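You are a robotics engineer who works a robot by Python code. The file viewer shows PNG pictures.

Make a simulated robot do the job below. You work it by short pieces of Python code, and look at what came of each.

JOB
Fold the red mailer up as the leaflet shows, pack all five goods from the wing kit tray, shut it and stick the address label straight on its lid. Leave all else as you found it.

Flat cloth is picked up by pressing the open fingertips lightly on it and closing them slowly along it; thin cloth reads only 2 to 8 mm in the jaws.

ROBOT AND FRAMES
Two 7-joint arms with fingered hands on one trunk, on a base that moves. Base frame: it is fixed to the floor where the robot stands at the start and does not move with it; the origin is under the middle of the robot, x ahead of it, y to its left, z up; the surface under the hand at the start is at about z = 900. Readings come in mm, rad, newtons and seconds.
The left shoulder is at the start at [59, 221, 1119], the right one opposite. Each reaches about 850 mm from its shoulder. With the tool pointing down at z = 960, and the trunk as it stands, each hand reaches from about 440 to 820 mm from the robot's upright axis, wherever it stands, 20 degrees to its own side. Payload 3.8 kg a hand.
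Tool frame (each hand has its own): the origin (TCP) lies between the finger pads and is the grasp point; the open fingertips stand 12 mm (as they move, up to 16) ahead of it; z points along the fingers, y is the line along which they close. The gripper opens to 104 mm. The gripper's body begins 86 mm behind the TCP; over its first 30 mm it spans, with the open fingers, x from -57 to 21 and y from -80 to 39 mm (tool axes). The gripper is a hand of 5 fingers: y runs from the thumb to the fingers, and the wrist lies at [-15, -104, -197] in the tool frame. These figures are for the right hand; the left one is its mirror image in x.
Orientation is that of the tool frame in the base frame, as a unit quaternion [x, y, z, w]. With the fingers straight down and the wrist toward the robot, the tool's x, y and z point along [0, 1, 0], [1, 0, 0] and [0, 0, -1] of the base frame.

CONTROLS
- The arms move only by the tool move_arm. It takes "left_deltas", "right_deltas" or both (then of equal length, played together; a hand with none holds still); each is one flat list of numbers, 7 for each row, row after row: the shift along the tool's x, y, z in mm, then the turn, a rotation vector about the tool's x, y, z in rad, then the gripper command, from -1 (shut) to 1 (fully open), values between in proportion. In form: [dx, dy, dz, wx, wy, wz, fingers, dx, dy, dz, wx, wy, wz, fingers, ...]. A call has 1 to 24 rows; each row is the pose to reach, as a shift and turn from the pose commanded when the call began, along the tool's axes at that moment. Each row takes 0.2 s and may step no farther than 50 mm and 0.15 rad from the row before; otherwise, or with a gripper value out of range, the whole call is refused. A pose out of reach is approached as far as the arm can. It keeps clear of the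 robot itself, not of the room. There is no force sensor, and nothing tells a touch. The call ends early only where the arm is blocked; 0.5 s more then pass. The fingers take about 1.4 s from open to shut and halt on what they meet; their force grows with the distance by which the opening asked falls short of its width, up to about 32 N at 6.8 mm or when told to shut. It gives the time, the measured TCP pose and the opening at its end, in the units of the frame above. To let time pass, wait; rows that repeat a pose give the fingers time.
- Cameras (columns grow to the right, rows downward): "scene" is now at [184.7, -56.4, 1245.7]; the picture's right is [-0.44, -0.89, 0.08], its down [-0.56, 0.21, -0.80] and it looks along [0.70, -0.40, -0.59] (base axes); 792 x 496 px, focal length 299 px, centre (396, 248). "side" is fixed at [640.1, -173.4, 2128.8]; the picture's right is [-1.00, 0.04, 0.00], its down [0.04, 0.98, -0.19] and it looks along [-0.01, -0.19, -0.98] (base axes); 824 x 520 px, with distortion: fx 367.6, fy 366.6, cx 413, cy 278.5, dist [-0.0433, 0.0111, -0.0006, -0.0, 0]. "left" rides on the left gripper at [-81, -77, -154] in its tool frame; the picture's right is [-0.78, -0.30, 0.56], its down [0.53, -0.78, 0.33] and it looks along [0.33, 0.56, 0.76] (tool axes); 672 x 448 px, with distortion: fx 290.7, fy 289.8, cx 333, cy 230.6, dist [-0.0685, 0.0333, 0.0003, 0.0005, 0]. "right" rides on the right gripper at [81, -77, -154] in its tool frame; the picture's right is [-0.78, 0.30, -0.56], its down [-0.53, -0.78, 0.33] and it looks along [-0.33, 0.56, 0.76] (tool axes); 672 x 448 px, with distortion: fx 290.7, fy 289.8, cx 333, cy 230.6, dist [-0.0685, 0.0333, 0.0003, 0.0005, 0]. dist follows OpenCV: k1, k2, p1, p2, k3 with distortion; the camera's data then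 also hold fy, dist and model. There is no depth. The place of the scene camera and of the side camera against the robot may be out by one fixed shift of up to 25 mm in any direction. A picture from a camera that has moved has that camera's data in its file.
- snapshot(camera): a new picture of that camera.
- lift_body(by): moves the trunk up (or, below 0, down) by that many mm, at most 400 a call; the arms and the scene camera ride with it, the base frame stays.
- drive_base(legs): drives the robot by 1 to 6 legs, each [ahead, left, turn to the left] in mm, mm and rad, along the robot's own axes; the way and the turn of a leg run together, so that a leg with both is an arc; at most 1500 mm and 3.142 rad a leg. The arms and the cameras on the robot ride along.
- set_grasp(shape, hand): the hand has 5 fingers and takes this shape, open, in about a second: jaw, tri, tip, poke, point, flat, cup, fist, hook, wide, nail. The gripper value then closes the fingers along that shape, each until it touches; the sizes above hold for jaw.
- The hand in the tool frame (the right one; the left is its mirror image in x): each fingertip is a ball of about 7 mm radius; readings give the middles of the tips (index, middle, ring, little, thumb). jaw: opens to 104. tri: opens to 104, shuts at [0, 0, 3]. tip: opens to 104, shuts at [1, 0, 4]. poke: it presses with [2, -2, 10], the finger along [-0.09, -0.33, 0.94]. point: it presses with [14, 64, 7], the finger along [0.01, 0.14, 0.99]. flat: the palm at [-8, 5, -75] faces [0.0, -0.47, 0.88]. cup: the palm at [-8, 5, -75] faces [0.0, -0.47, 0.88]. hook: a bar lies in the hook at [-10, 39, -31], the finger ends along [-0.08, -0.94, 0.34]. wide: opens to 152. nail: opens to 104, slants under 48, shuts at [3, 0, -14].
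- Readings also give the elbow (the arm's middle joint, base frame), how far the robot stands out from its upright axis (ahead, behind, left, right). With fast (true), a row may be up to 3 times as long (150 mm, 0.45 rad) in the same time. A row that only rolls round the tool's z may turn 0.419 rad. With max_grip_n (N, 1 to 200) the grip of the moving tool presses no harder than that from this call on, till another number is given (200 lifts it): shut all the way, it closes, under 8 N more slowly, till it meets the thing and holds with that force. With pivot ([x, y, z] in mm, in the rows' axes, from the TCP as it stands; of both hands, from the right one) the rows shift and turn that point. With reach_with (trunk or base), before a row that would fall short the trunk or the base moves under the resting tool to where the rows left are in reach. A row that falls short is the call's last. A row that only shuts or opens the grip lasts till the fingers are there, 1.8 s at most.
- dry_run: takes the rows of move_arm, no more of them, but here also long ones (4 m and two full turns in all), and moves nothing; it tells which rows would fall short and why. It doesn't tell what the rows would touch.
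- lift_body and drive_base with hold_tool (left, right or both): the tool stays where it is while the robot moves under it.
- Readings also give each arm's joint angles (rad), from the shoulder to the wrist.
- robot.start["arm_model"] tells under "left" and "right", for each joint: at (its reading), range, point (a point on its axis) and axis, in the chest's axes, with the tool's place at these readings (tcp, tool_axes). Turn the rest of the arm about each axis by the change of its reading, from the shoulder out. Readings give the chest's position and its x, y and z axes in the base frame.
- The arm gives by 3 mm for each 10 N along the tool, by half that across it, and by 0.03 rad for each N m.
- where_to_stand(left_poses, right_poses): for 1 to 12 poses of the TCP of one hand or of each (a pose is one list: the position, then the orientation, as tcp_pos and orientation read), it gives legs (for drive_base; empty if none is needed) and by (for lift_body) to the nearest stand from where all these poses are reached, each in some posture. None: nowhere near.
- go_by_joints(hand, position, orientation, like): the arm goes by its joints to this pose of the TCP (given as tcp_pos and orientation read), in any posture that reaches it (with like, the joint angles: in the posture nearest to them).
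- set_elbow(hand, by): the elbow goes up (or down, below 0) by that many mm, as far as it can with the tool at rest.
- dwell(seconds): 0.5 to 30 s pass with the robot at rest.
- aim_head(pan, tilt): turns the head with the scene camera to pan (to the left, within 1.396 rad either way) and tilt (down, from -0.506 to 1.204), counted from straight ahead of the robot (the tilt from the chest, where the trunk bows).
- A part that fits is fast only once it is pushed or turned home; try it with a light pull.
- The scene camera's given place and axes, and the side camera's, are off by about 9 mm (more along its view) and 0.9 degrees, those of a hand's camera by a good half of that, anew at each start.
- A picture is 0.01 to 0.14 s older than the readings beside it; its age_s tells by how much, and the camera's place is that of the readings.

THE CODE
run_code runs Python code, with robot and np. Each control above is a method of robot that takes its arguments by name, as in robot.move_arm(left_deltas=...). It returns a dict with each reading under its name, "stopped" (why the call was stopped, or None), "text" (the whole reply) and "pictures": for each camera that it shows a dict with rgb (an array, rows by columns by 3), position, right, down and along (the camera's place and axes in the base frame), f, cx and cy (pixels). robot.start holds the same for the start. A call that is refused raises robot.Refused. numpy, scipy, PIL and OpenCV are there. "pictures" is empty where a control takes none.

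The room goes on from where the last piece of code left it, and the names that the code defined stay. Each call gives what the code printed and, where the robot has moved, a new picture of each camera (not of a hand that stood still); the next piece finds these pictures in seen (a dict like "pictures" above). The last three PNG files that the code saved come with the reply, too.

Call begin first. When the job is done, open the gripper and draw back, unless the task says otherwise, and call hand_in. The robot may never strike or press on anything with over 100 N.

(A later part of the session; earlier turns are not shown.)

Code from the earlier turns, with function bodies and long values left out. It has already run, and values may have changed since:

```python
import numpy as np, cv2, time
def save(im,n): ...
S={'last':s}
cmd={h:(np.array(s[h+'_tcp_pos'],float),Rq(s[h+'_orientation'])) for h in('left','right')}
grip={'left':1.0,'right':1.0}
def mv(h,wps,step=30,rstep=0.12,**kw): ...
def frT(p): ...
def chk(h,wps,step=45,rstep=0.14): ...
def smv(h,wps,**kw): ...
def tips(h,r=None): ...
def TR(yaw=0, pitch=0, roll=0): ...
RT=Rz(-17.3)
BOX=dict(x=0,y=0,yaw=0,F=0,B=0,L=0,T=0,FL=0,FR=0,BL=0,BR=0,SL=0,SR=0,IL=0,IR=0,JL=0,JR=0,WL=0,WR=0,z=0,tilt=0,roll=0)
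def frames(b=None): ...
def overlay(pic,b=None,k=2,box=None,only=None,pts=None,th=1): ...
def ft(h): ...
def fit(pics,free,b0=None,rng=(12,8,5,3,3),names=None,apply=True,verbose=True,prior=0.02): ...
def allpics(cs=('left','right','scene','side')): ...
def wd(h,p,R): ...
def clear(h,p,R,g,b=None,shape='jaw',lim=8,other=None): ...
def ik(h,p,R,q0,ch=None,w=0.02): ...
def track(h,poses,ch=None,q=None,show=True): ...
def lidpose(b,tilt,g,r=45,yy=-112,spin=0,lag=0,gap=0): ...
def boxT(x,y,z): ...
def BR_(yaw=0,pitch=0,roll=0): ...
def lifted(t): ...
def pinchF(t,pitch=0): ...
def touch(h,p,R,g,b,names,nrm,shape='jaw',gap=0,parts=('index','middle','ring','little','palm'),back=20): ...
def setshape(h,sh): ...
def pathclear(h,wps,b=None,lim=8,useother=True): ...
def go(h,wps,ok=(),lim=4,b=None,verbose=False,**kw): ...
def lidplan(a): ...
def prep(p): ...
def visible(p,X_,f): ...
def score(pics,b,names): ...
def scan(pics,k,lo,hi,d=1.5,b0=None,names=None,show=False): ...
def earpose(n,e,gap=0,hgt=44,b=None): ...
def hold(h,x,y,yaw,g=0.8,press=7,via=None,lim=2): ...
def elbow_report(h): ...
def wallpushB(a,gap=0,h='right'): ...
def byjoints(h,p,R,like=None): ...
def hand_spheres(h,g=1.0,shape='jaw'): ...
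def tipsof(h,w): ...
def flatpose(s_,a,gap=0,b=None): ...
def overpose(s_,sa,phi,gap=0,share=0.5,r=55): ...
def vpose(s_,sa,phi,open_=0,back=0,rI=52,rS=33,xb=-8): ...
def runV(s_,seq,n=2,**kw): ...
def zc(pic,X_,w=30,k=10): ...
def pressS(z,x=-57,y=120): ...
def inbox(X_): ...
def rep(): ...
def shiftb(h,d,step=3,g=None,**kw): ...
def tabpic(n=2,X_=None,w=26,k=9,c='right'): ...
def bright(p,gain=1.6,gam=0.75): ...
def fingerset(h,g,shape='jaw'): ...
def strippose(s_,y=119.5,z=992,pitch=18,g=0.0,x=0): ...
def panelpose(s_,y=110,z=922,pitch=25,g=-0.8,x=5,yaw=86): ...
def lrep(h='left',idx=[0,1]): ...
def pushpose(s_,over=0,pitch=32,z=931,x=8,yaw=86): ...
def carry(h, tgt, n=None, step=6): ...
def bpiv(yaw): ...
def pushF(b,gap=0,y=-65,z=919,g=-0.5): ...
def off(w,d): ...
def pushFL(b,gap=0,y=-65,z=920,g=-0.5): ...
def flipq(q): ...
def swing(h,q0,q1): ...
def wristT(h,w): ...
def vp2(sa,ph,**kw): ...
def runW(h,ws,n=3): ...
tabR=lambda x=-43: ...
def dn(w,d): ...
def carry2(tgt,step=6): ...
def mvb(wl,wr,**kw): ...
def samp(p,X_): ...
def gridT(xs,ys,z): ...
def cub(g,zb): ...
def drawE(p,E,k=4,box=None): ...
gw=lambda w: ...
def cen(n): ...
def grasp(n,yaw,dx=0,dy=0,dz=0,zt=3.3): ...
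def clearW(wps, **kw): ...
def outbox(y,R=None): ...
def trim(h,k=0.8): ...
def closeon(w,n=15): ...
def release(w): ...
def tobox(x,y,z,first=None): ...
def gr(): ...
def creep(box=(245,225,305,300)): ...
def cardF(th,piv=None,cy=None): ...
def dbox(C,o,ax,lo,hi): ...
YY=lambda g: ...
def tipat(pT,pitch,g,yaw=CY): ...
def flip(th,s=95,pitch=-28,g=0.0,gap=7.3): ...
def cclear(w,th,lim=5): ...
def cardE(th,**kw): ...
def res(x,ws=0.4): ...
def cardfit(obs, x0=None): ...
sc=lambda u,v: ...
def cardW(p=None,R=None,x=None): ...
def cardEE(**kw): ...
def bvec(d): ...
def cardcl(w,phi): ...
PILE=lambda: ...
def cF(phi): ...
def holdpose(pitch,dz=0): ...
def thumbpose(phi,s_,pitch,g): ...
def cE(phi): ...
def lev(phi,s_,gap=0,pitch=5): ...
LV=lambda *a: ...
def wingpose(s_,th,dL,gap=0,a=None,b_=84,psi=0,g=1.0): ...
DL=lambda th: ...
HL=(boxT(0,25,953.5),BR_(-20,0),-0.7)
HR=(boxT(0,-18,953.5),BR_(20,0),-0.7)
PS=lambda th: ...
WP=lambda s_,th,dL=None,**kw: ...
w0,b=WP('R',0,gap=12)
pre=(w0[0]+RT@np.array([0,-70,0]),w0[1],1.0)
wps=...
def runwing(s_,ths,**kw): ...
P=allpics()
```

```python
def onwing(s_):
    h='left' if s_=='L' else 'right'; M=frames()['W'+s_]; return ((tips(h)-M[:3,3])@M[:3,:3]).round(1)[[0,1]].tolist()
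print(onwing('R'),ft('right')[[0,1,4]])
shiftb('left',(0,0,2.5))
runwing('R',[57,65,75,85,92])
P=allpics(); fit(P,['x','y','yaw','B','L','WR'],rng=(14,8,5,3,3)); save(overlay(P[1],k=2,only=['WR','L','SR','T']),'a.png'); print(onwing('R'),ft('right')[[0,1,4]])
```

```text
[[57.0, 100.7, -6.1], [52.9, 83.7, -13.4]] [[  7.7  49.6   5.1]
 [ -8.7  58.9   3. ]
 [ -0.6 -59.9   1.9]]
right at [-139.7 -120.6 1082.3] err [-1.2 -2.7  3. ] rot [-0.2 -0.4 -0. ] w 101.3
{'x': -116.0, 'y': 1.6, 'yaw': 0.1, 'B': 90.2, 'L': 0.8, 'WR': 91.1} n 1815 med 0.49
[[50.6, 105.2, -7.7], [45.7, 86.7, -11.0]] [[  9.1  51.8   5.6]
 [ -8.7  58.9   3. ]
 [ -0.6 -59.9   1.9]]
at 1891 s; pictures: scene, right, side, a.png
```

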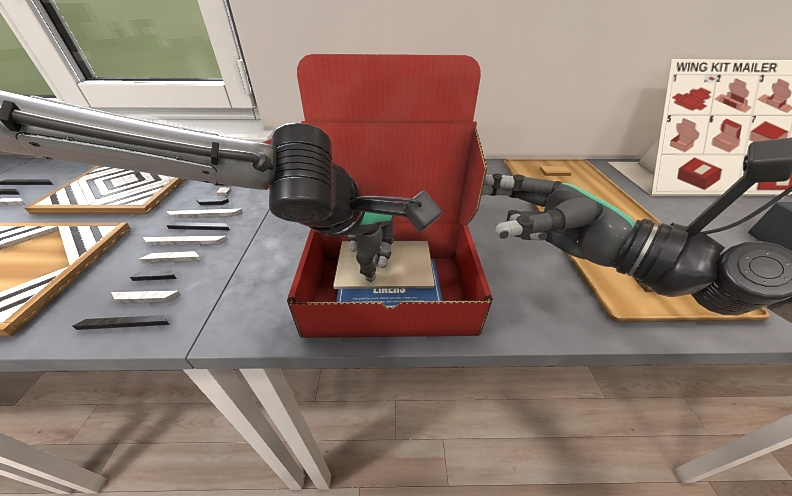

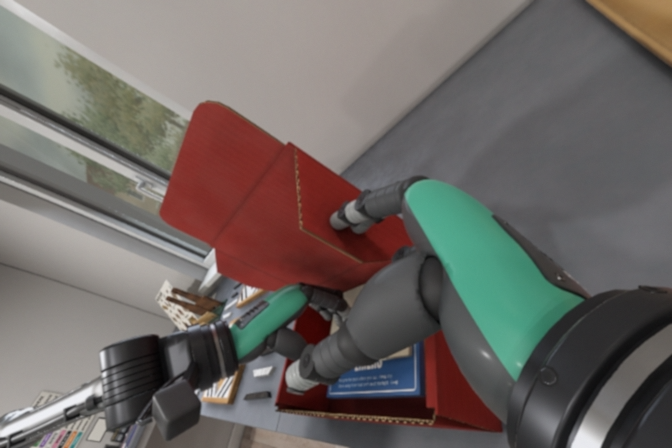

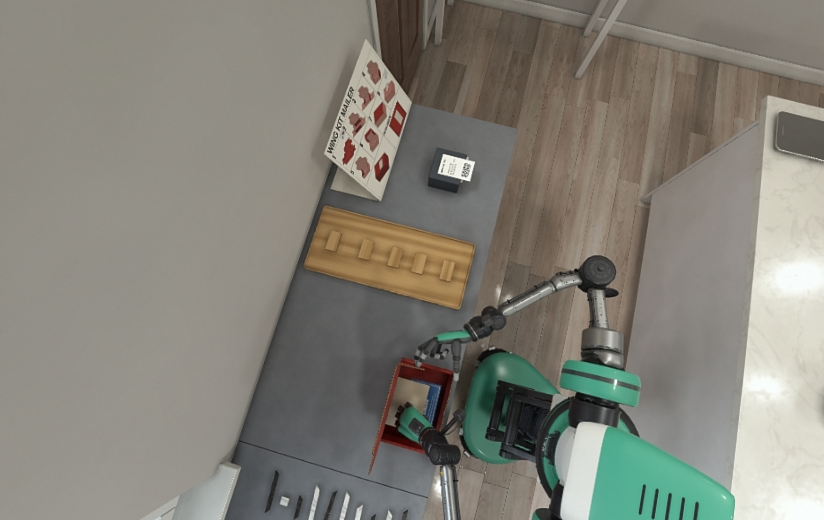

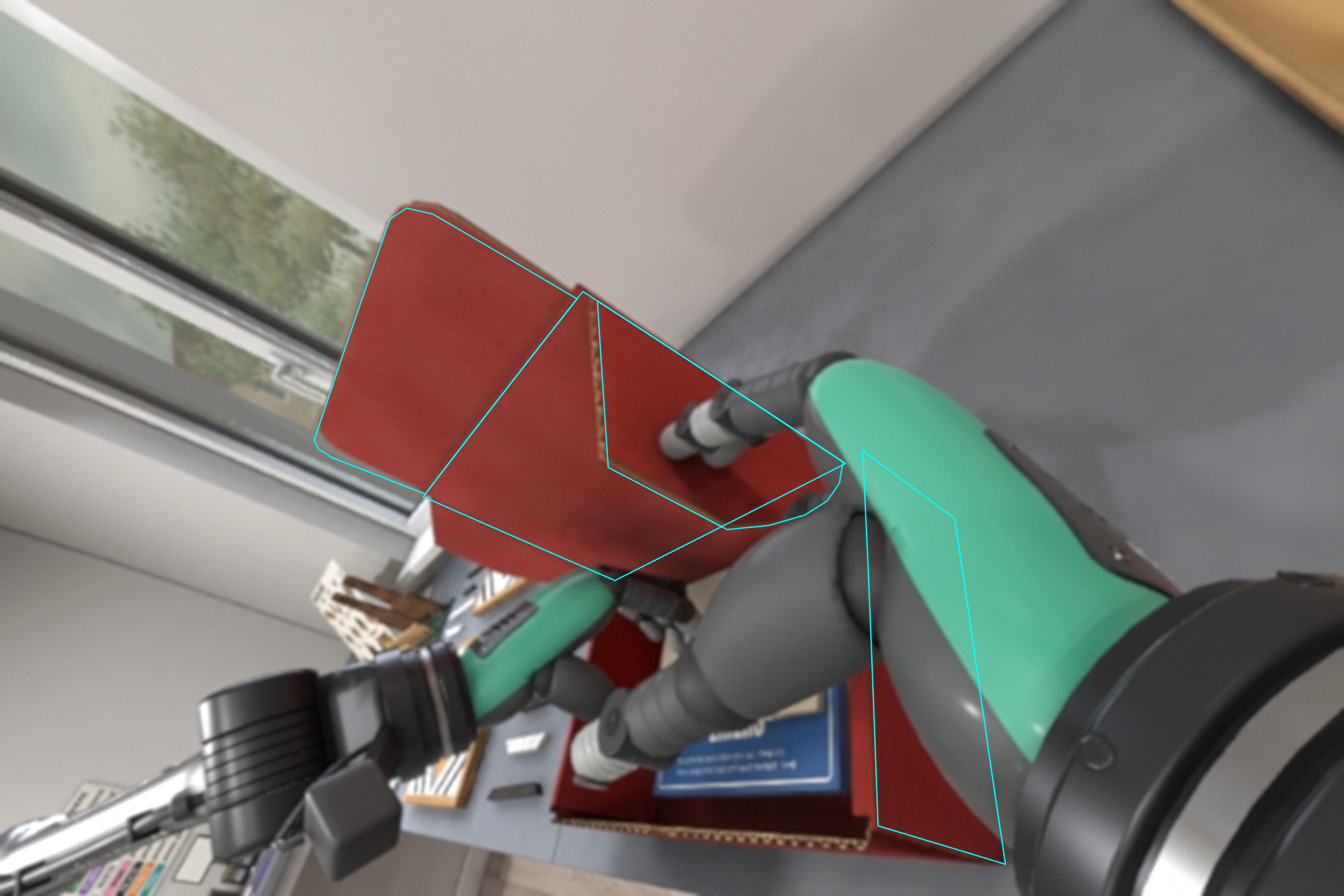

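```python
runwing('R',[100,107,113,118],dL=0)
P=allpics(); fit(P,['x','y','yaw','B','L','WR'],rng=(14,8,5,3,3)); save(overlay(P[1],k=2,only=['WR','L','SR','T']),'a.png'); print(onwing('R'),ft('right')[[0,1,4]])
for i in range(2): r=robot.dwell(seconds=30); S['last']=r
runwing('R',[110,100,92],dL=1)
mv('right',[WP('R',88,dL=1,gap=8)[0]],step=4)
P=allpics(); BOX['WR']=95; fit(P,['x','y','yaw','B','L','WR'],rng=(14,8,5,3,3)); save(overlay(P[1],k=2,only=['WR','L','SR','T']),'b.png'); print(onwing('R'),ft('right')[[0,1,4]])
```

```text
right at [-131.3  -96.8 1081.4] err [ 0.2 -3.9  1.3] rot [-0.1  0.  -0.3] w 103.0
{'x': -115.9, 'y': 1.7, 'yaw': 0.2, 'B': 92.0, 'L': -5.9, 'WR': 118.4} n 1807 med 0.5
[[46.5, 98.3, -11.4], [43.4, 81.8, -9.8]] [[  8.2  54.5   3.6]
 [ -8.1  58.7   4.2]
 [ -0.6 -59.9   1.9]]
right at [-141.3 -119.2 1077.9] err [ 1.  -1.1  2.5] rot [-0.2 -0.   0.1] w 103.0
right at [-141.4 -130.6 1078.3] err [ 0.3 -0.5  2.9] rot [-0.1  0.1 -0.4] w 103.0
{'x': -116.2, 'y': 1.9, 'yaw': 0.3, 'B': 91.9, 'L': -3.5, 'WR': 95.9} n 1952 med 0.49
[[47.5, 99.6, -24.2], [46.1, 82.0, -24.9]] [[  8.6  57.4   4. ]
 [ -8.9  59.4   3.3]
 [ -0.6 -59.9   1.9]]
at 1957 s; pictures: scene, right, side, a.png, b.png
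```

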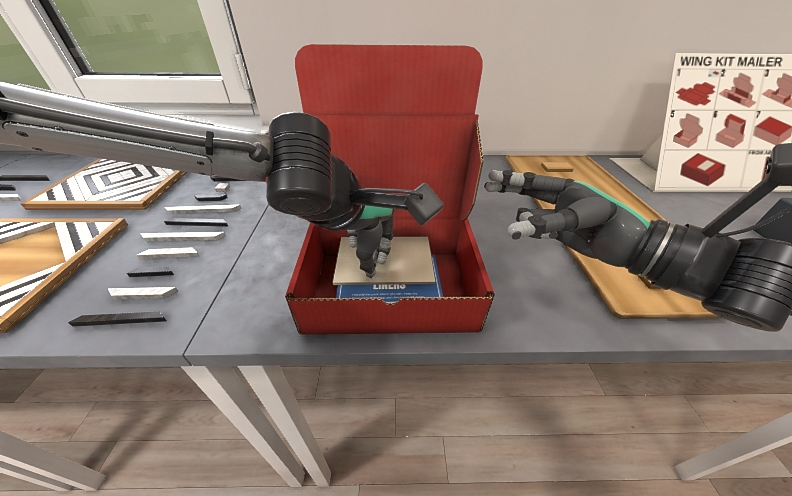

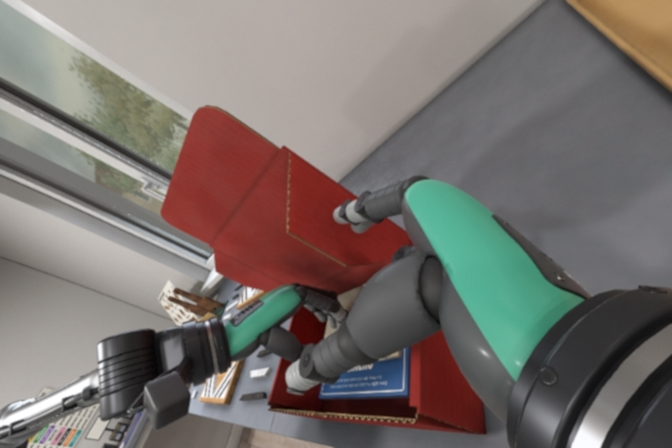

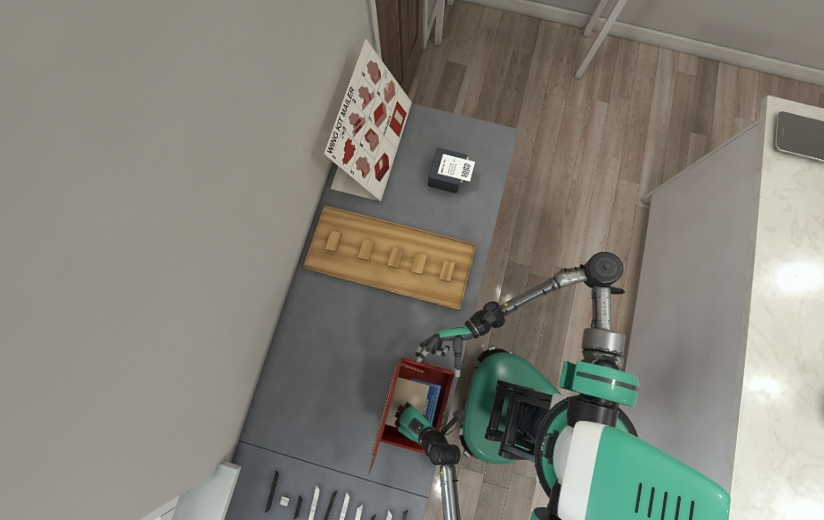

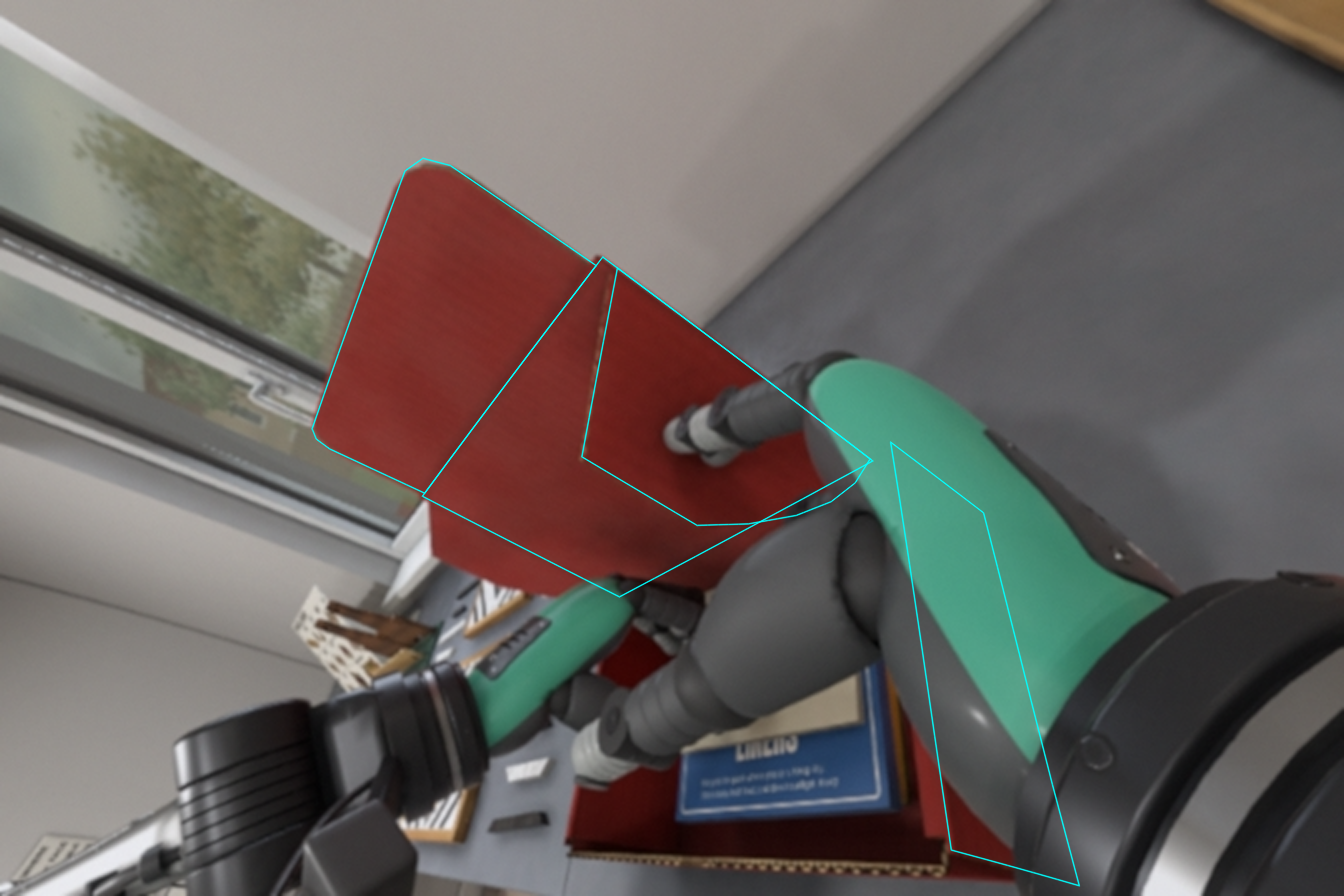

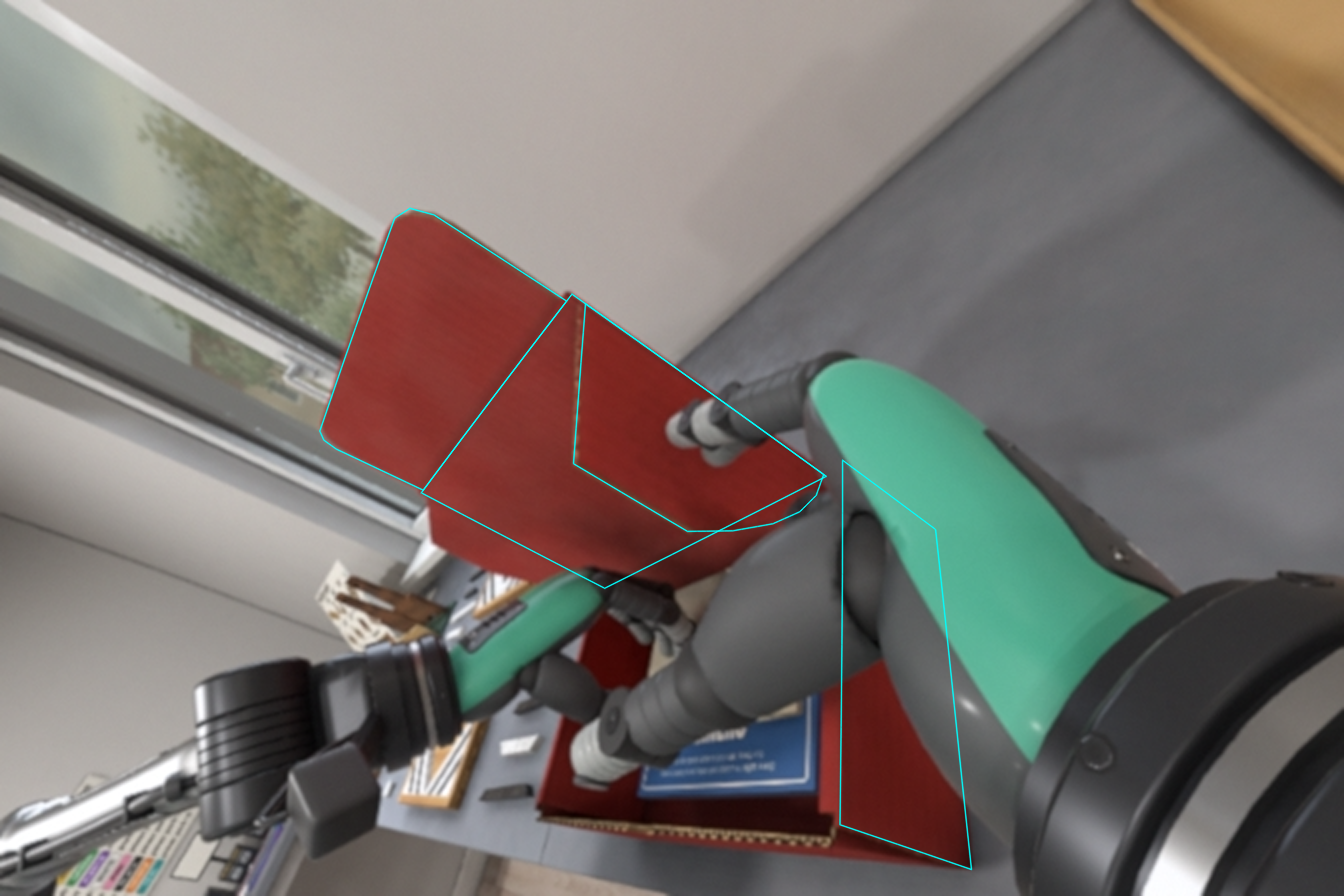

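```python
L0=BOX['L']; print(BOX['B'],L0)
mv('right',[(cmd['right'][0]+RT@np.array([-10,-60,0]),cmd['right'][1])],step=15,verbose=False)
mv('left',[(HL[0]+[0,0,15],HL[1])],step=5,verbose=False)
go('left',[(boxT(-25,30,1040),HL[1],-0.7),(frT((-160,230,1075)),TR(-20,0),0),(frT((-130,310,1080)),BR_(0,0,-40),1.0)],step=25,rstep=0.11)
setshape('left','tri')
w0,b=WP('L',0,gap=12)
go('left',[(w0[0]+RT@np.array([0,70,0]),w0[1],1.0),w0],step=22,rstep=0.12,verbose=True)
setshape('right','jaw')
wps=[(frT((-160,-230,1085)),BR_(10,0,45),-0.7),(frT((-185,-110,1075)),BR_(20,0,10),-0.7),(boxT(-35,-25,1040),HR[1],-0.7),(HR[0]+[0,0,15],HR[1],-0.7)]
print([round(wd('right',*w[:2])) for w in wps],pathclear('right',wps,lim=15))
go('right',wps,step=25,rstep=0.1,verbose=True)
print(trim('left'),trim('right'))
mv('right',[HR],step=4); print(inbox(tips('right')))
P=allpics(); fit(P,['x','y','yaw','B','L','WR','WL','T'],rng=(8,5,3,3)); save(overlay(P[0],k=2,only=['WL','L','SL','T','WR']),'a.png')
```

```text
91.8747516977085 -3.529478796006739
left at [ -71.6  194.9 1071.7] err [-0.5  1.1  2. ] rot [0.3 0.1 0.1] w 103.0
[382, 328, 367, 388] {'WR': ('ring0', 12.9)}
right hand would fall short: row 2, 3, 4 (row 2: joint 2, 7 at its end (1 is at the shoulder); short by 42.0 mm and 0.209 rad; another posture of the arm reaches the last pose; with reach_with the robot looks for a place from which the rows are in reach)
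right fingertips at the last pose, as now bent (base frame): [[687.0, -18.0, 967.0], [692.0, -35.0, 967.0], [685.0, -52.0, 969.0], [681.0, -67.0, 986.0], [572.0, -29.0, 968.0]]
Traceback (most recent call last):
  File "code199", line 11, in <module>
    go('right',wps,step=25,rstep=0.1,verbose=True)
    ~~^^^^^^^^^^^^^^^^^^^^^^^^^^^^^^^^^^^^^^^^^^^^
  File "code44", line 16, in go
    return smv(h,wps,verbose=verbose,**kw)
  File "code8", line 9, in smv
    if not ok: print(t); raise RuntimeError('unreachable')
                         ^^^^^^^^^^^^^^^^^^^^^^^^^^^^^^^^^
RuntimeError: unreachable
at 1972 s; pictures: scene, right, left, side
```

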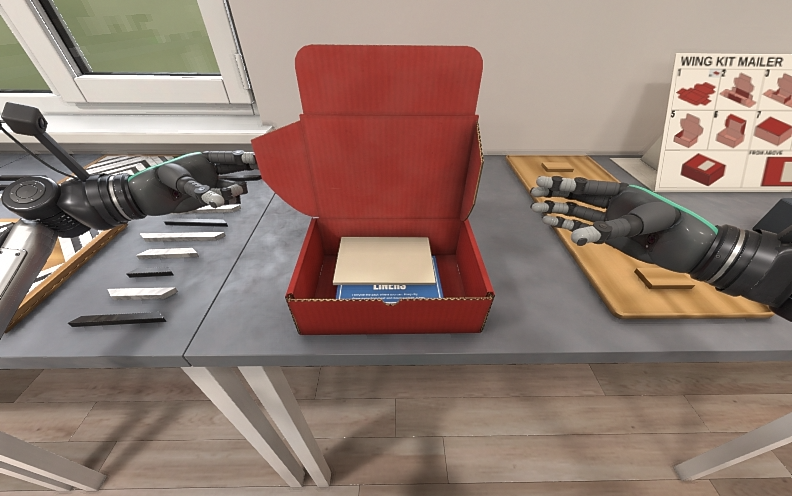

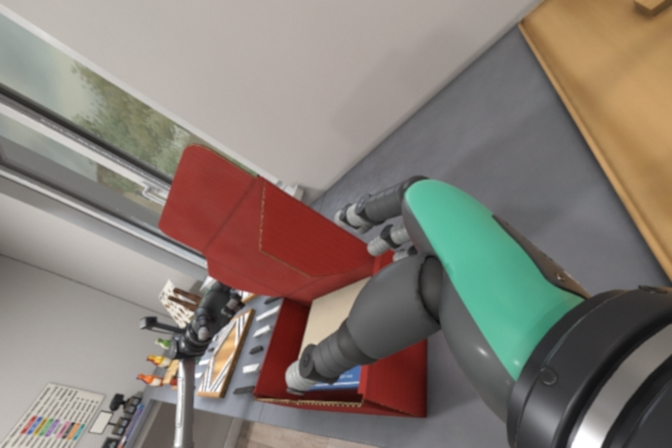

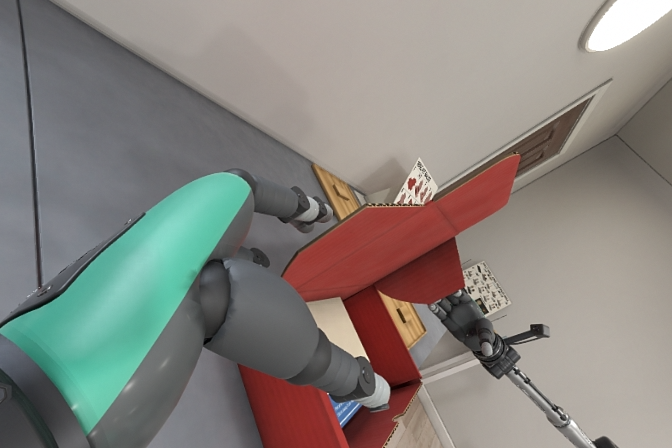

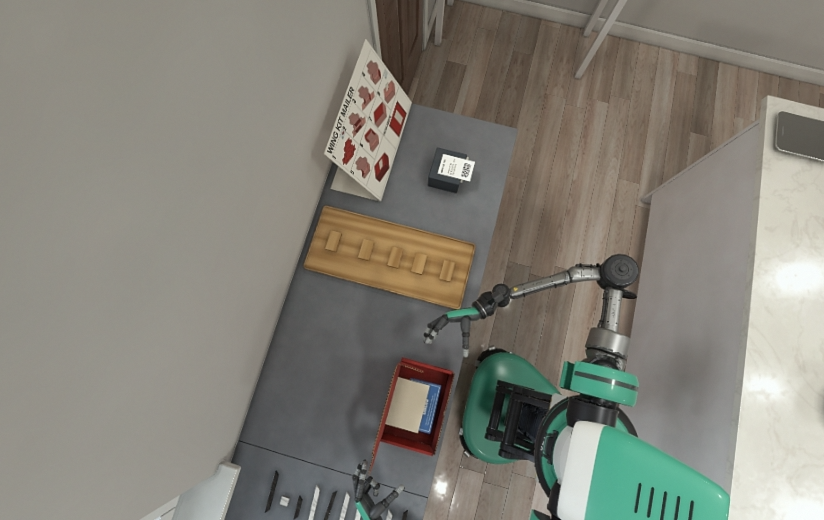

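```python
print(np.round(S['last']['right_joints'] if 'right_joints' in S['last'] else [k for k in S['last'] if 'joint' in k],2) if 'right_joints' in S['last'] else [k for k in S['last'] if 'joint' in k])
for pit,z1 in ((15,1045),(25,1040),(10,1030)):
    wps=[(frT((-160,-220,1060)),BR_(15,pit,55),-0.7),(frT((-170,-110,z1)),BR_(20,pit,28),-0.7),(boxT(-30,-25,1020),BR_(20,pit*0.5,8),-0.7),(HR[0]+[0,0,15],HR[1],-0.7)]
    print(pit,z1,[round(wd('right',*w[:2])) for w in wps],pathclear('right',wps,lim=15),chk('right',wps)[1][:160])
```

```text
['left_joint angles', 'right_joint angles']
15 1045 [345, 288, 337, 388] {'WR': ('ring0', 2.8)} every row is in reach
right fingertips at the last pose, as now bent (base frame): [[687.0, -18.0, 967.0], [692.0, -35.0, 967.0], [685.0, -52.0, 969.0], [681.0,
25 1040 [309, 255, 320, 388] {'WR': ('ring0', 7.2)} every row is in reach
right fingertips at the last pose, as now bent (base frame): [[687.0, -18.0, 967.0], [692.0, -35.0, 967.0], [685.0, -52.0, 969.0], [681.0,
10 1030 [363, 303, 346, 388] {'WR': ('ring0', 0.1)} right hand would fall short: row 3, 4 (row 3: joint 2, 7 at its end (1 is at the shoulder); short by 71.0 mm and 0.297 rad; another posture of the arm reaches t
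at 1972 s; pictures: scene, side
```

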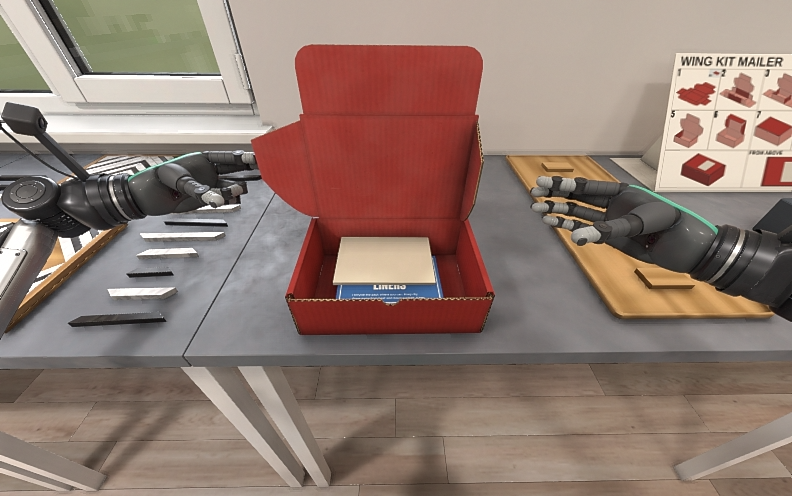

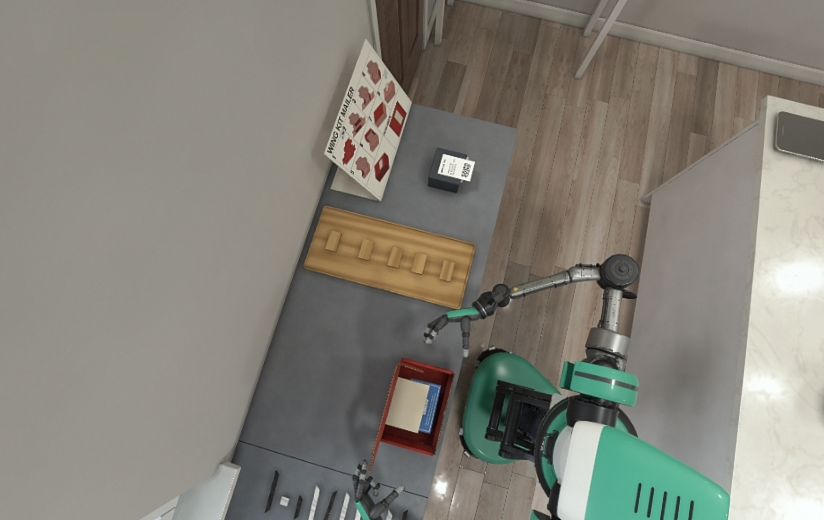

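```python
print(np.round(S['last']['right_joint angles'],2)); print(elbow_report('right'))
pit=20
wps=[(frT((-165,-220,1060)),BR_(15,pit,55),-0.7),(frT((-175,-110,1042)),BR_(20,pit,28),-0.7),(boxT(-42,-20,1020),BR_(20,12,8),-0.7),(boxT(-12,-12,985),BR_(20,4,0),-0.7),(HR[0]+[0,0,15],HR[1],-0.7)]
print([round(wd('right',*w[:2])) for w in wps],pathclear('right',wps,lim=15))
go('right',wps,step=20,rstep=0.09,verbose=True)
print(np.round(S['last']['right_joint angles'],2))
print(trim('left'),trim('right'))
mv('right',[HR],step=4); print(inbox(tips('right')))
P=allpics(); fit(P,['x','y','yaw','B','L','WR','WL','T'],rng=(8,5,3,3)); save(overlay(P[0],k=2,only=['WL','L','SL','T','WR']),'a.png')
```

```text
[ 1.61  1.68 -1.65  2.2   0.25  0.34  2.79]
right elbow [-567. -513. 1130.] wrist [-273. -377. 1071.] [1.609, 1.679, -1.651, 2.196, 0.251, 0.337, 2.794]
None
[323, 266, 312, 367, 388] {'WR': ('ring0', 13.6)}
right at [-116.3  -17.2  970.8] err [-0.1 -1.   2.3] rot [ 0.1 -0.2 -0. ] w 14.3
[-0.87  2.56  1.13  2.    1.31 -0.95  1.19]
[0.1 0.8 1.3] [-0.  -1.2  2.4]
right at [-116.1  -16.8  956.5] err [ 0.1 -0.7  3. ] rot [ 0.2 -0.4 -0. ] w 14.7
[[ 12.4  -7.2 953.2]
 [ 16.3 -24.9 953.1]
 [ 22.7 -39.3 956.2]
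 [ 30.2 -54.  968.7]
 [-14.6 -23.1 953.1]]
{'x': -116.5, 'y': 1.4, 'yaw': 0.1, 'B': 91.6, 'L': -3.1, 'WR': 99.7, 'WL': -0.2, 'T': 1.0} n 1975 med 0.48
at 1980 s; pictures: scene, right, side, a.png
```

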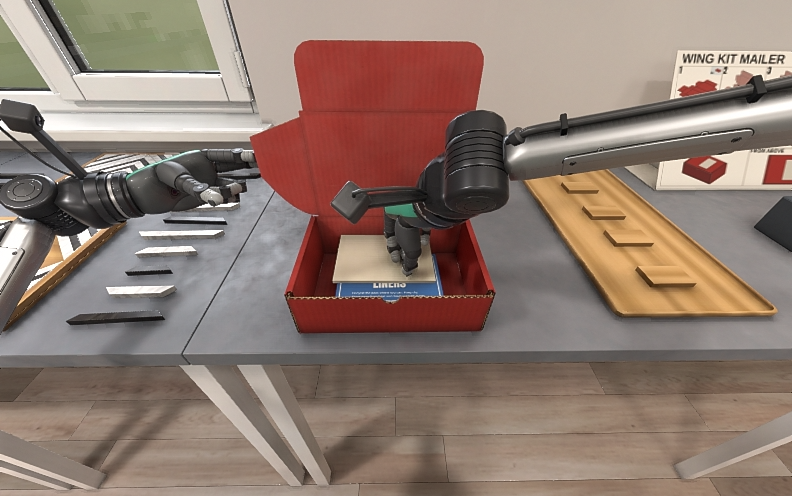

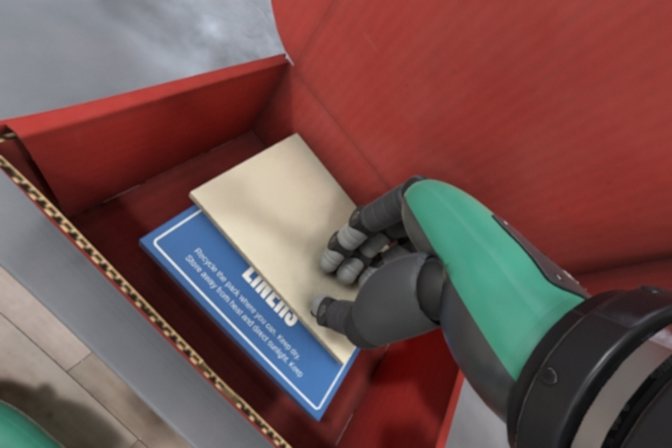

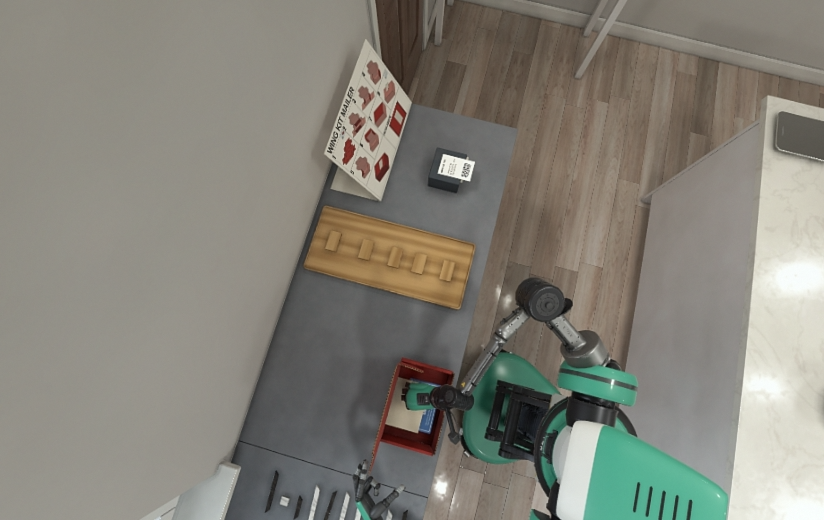

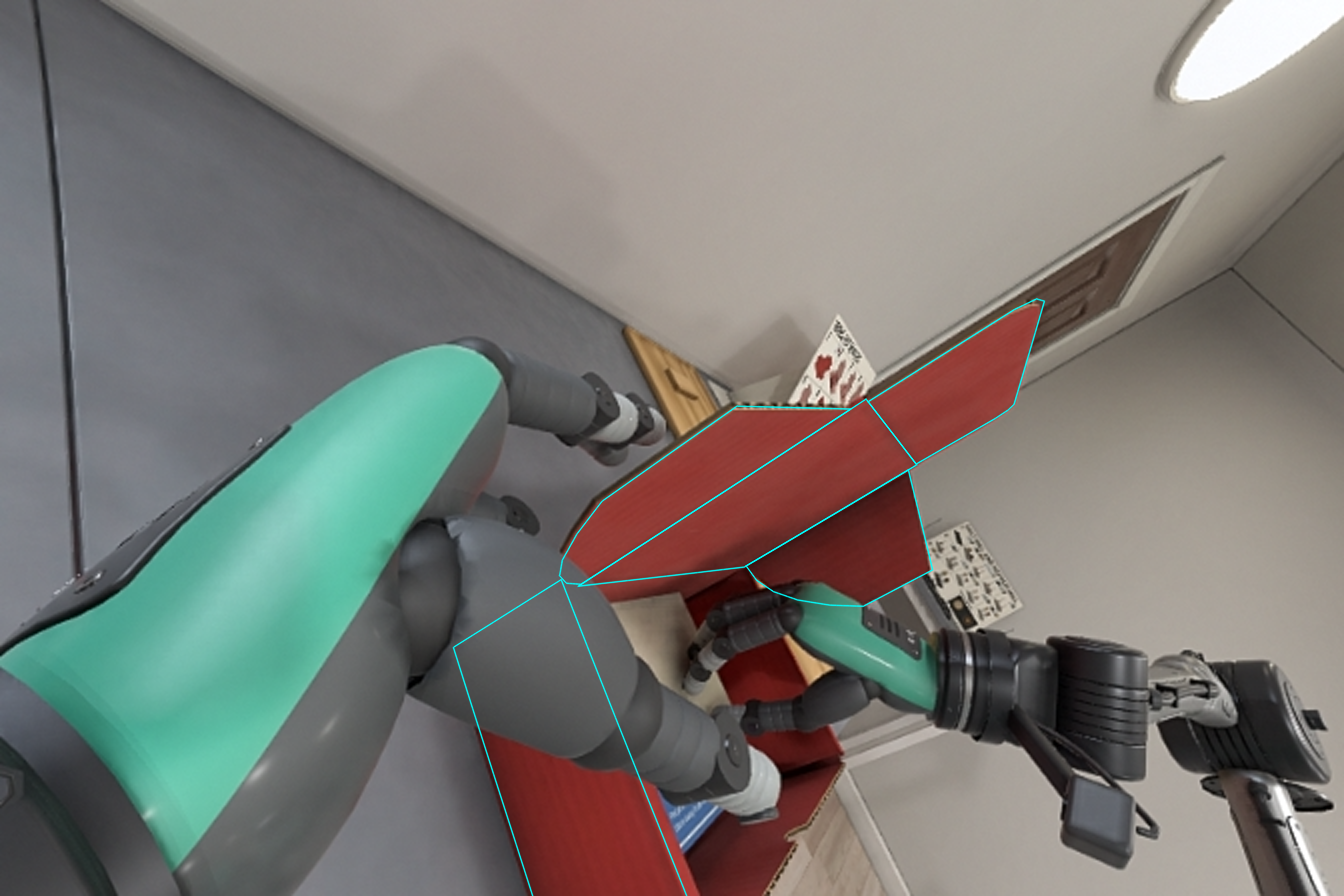

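```python
L0=BOX['L']; BOX['WR']=97
mv('right',[(HR[0]-[0,0,5],HR[1])],step=2.5)
print(clear('right',*HR,b={'L':L0+16},lim=20))
DL=lambda th: np.interp(th,[0,15,35,50,65,90,118],[0,8,13,10,5,0,-3])
mv('left',[WP('L',0,gap=3)[0]],step=4,verbose=False)
runwing('L',[0,8,15,25,35,43,50])
P=allpics(); fit(P,['x','y','yaw','B','L','WL'],rng=(14,8,5,3,3)); print(onwing('L'))
if min(q[0] for q in onwing('L'))>35 and max(q[0] for q in onwing('L'))<68:
    runwing('L',[57,65,75,85,92])
    P=allpics(); fit(P,['x','y','yaw','B','L','WL'],rng=(14,8,5,3,3)); print(onwing('L'))
save(overlay(P[0],k=2,only=['WL','L','SL','T','WR']),'a.png')
```

```text
right at [-114.6  -15.   955.7] err [1.7 1.2 7.2] rot [ 0.3 -0.4 -0. ] w 16.1
{'L': ('ring0', 13.6)}
left at [-143.5  160.7 1054.6] err [1.2 0.9 0.9] rot [0.2 0.  0.1] w 103.5
{'x': -116.8, 'y': 1.7, 'yaw': -0.3, 'B': 90.5, 'L': 8.8, 'WL': 49.5} n 2008 med 0.47
[[54.5, -97.1, -9.2], [54.5, -79.2, -9.7]]
left at [-139.9  121.9 1074.5] err [2.1 0.4 0.2] rot [0.2 0.2 0.3] w 102.9
{'x': -116.7, 'y': 1.4, 'yaw': 0.0, 'B': 91.5, 'L': -3.3, 'WL': 95.1} n 2000 med 0.48
[[47.3, -96.5, -12.2], [45.5, -79.1, -11.1]]
at 1991 s; pictures: scene, left, side, a.png
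```

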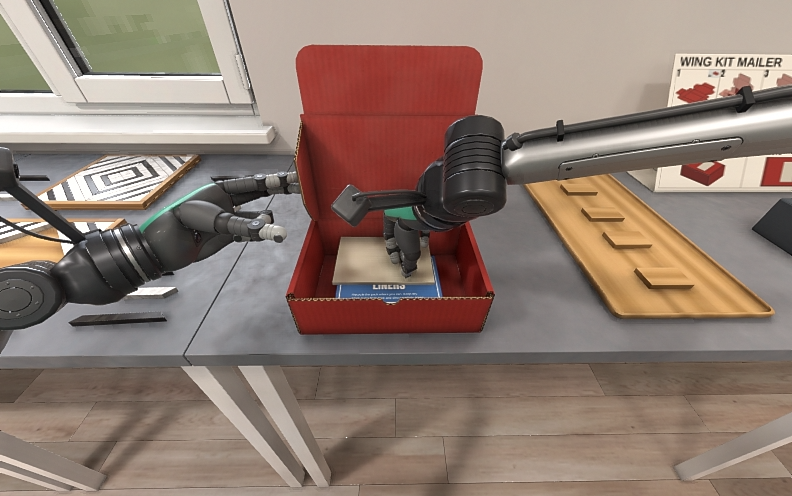

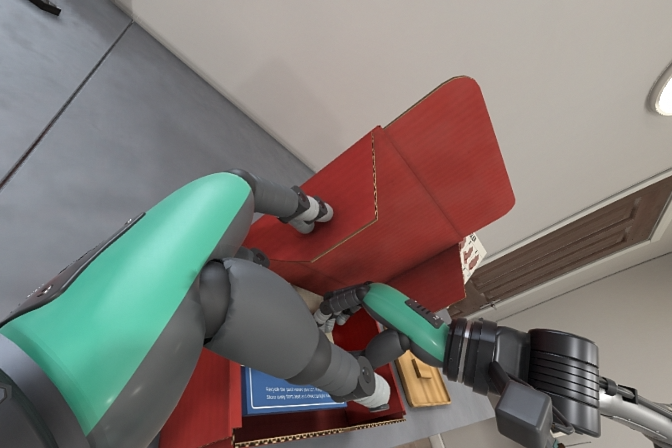

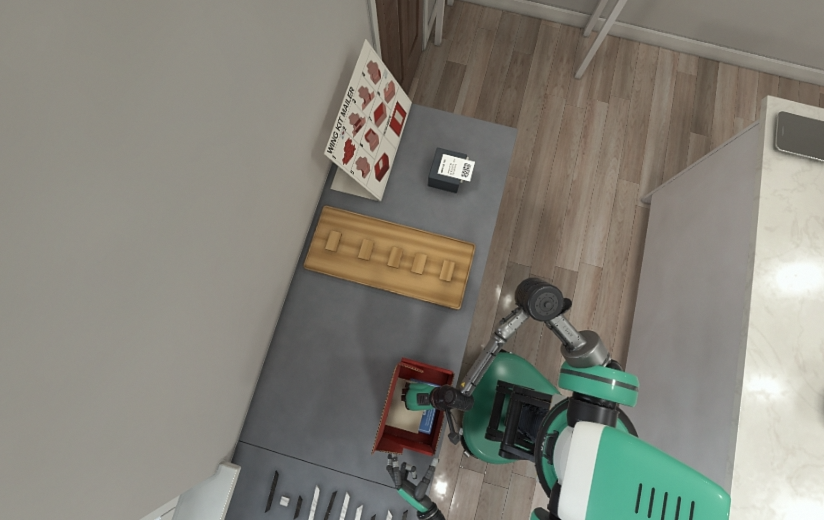

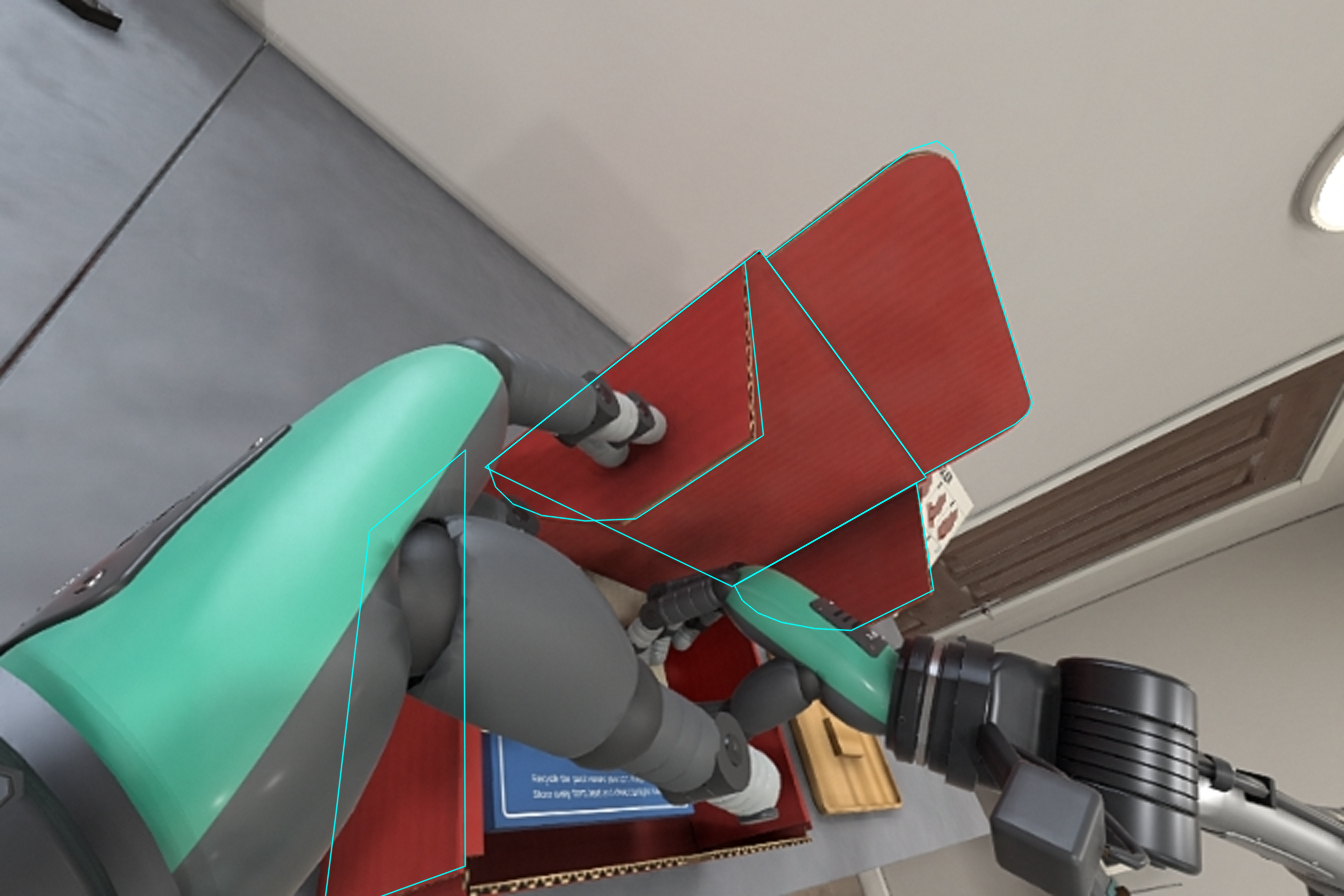

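```python
print(clear('left',*WP('L',118,dL=-2)[0],b=WP('L',118,dL=-2)[1],shape='tri',other=(*cmd['right'],grip['right'],'jaw')))
runwing('L',[100,107,112,116.5],dL=-2)
P=allpics(); fit(P,['x','y','yaw','B','L','WL'],rng=(8,5,3,3)); save(overlay(P[0],k=2,only=['WL','L','SL','T']),'a.png'); print(onwing('L'),ft('left')[[0,1,4]])
for i in range(2): r=robot.dwell(seconds=30); S['last']=r
runwing('L',[110,100,92],dL=-1)
mv('left',[WP('L',88,dL=-1,gap=8)[0]],step=4)
P=allpics(); BOX['WL']=95; fit(P,['x','y','yaw','B','L','WL','WR'],rng=(8,5,3,3)); save(overlay(P[0],k=2,only=['WL','L','SL','T','WR']),'b.png'); print(onwing('L'))
```

```text
{'WL': ('index2', -0.2)}
left at [-138.3   98.7 1075.5] err [1.1 1.4 0.1] rot [ 0.3 -0.2  0.1] w 102.2
{'x': -116.0, 'y': 1.6, 'yaw': 0.1, 'B': 91.2, 'L': -2.0, 'WL': 118.5} n 1991 med 0.49
[[46.8, -98.0, -10.5], [46.9, -82.1, -9.4]] [[ -8.8  56.9   3.1]
 [  7.1  57.9   4.3]
 [  0.  -58.9   2. ]]
left at [-142.1  121.4 1073.9] err [ 0.9  0.2 -0.5] rot [ 0.1 -0.1 -0. ] w 103.0
left at [-141.1  132.2 1075.3] err [ 1.3 -0.9  1. ] rot [ 0.1 -0.1  0.3] w 103.0
{'x': -116.0, 'y': 2.0, 'yaw': 0.1, 'B': 90.2, 'L': -1.8, 'WL': 95.5, 'WR': 97.1} n 2058 med 0.49
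[[49.5, -97.6, -22.6], [47.2, -79.7, -21.7]]
at 2056 s; pictures: scene, left, side, a.png, b.png
```

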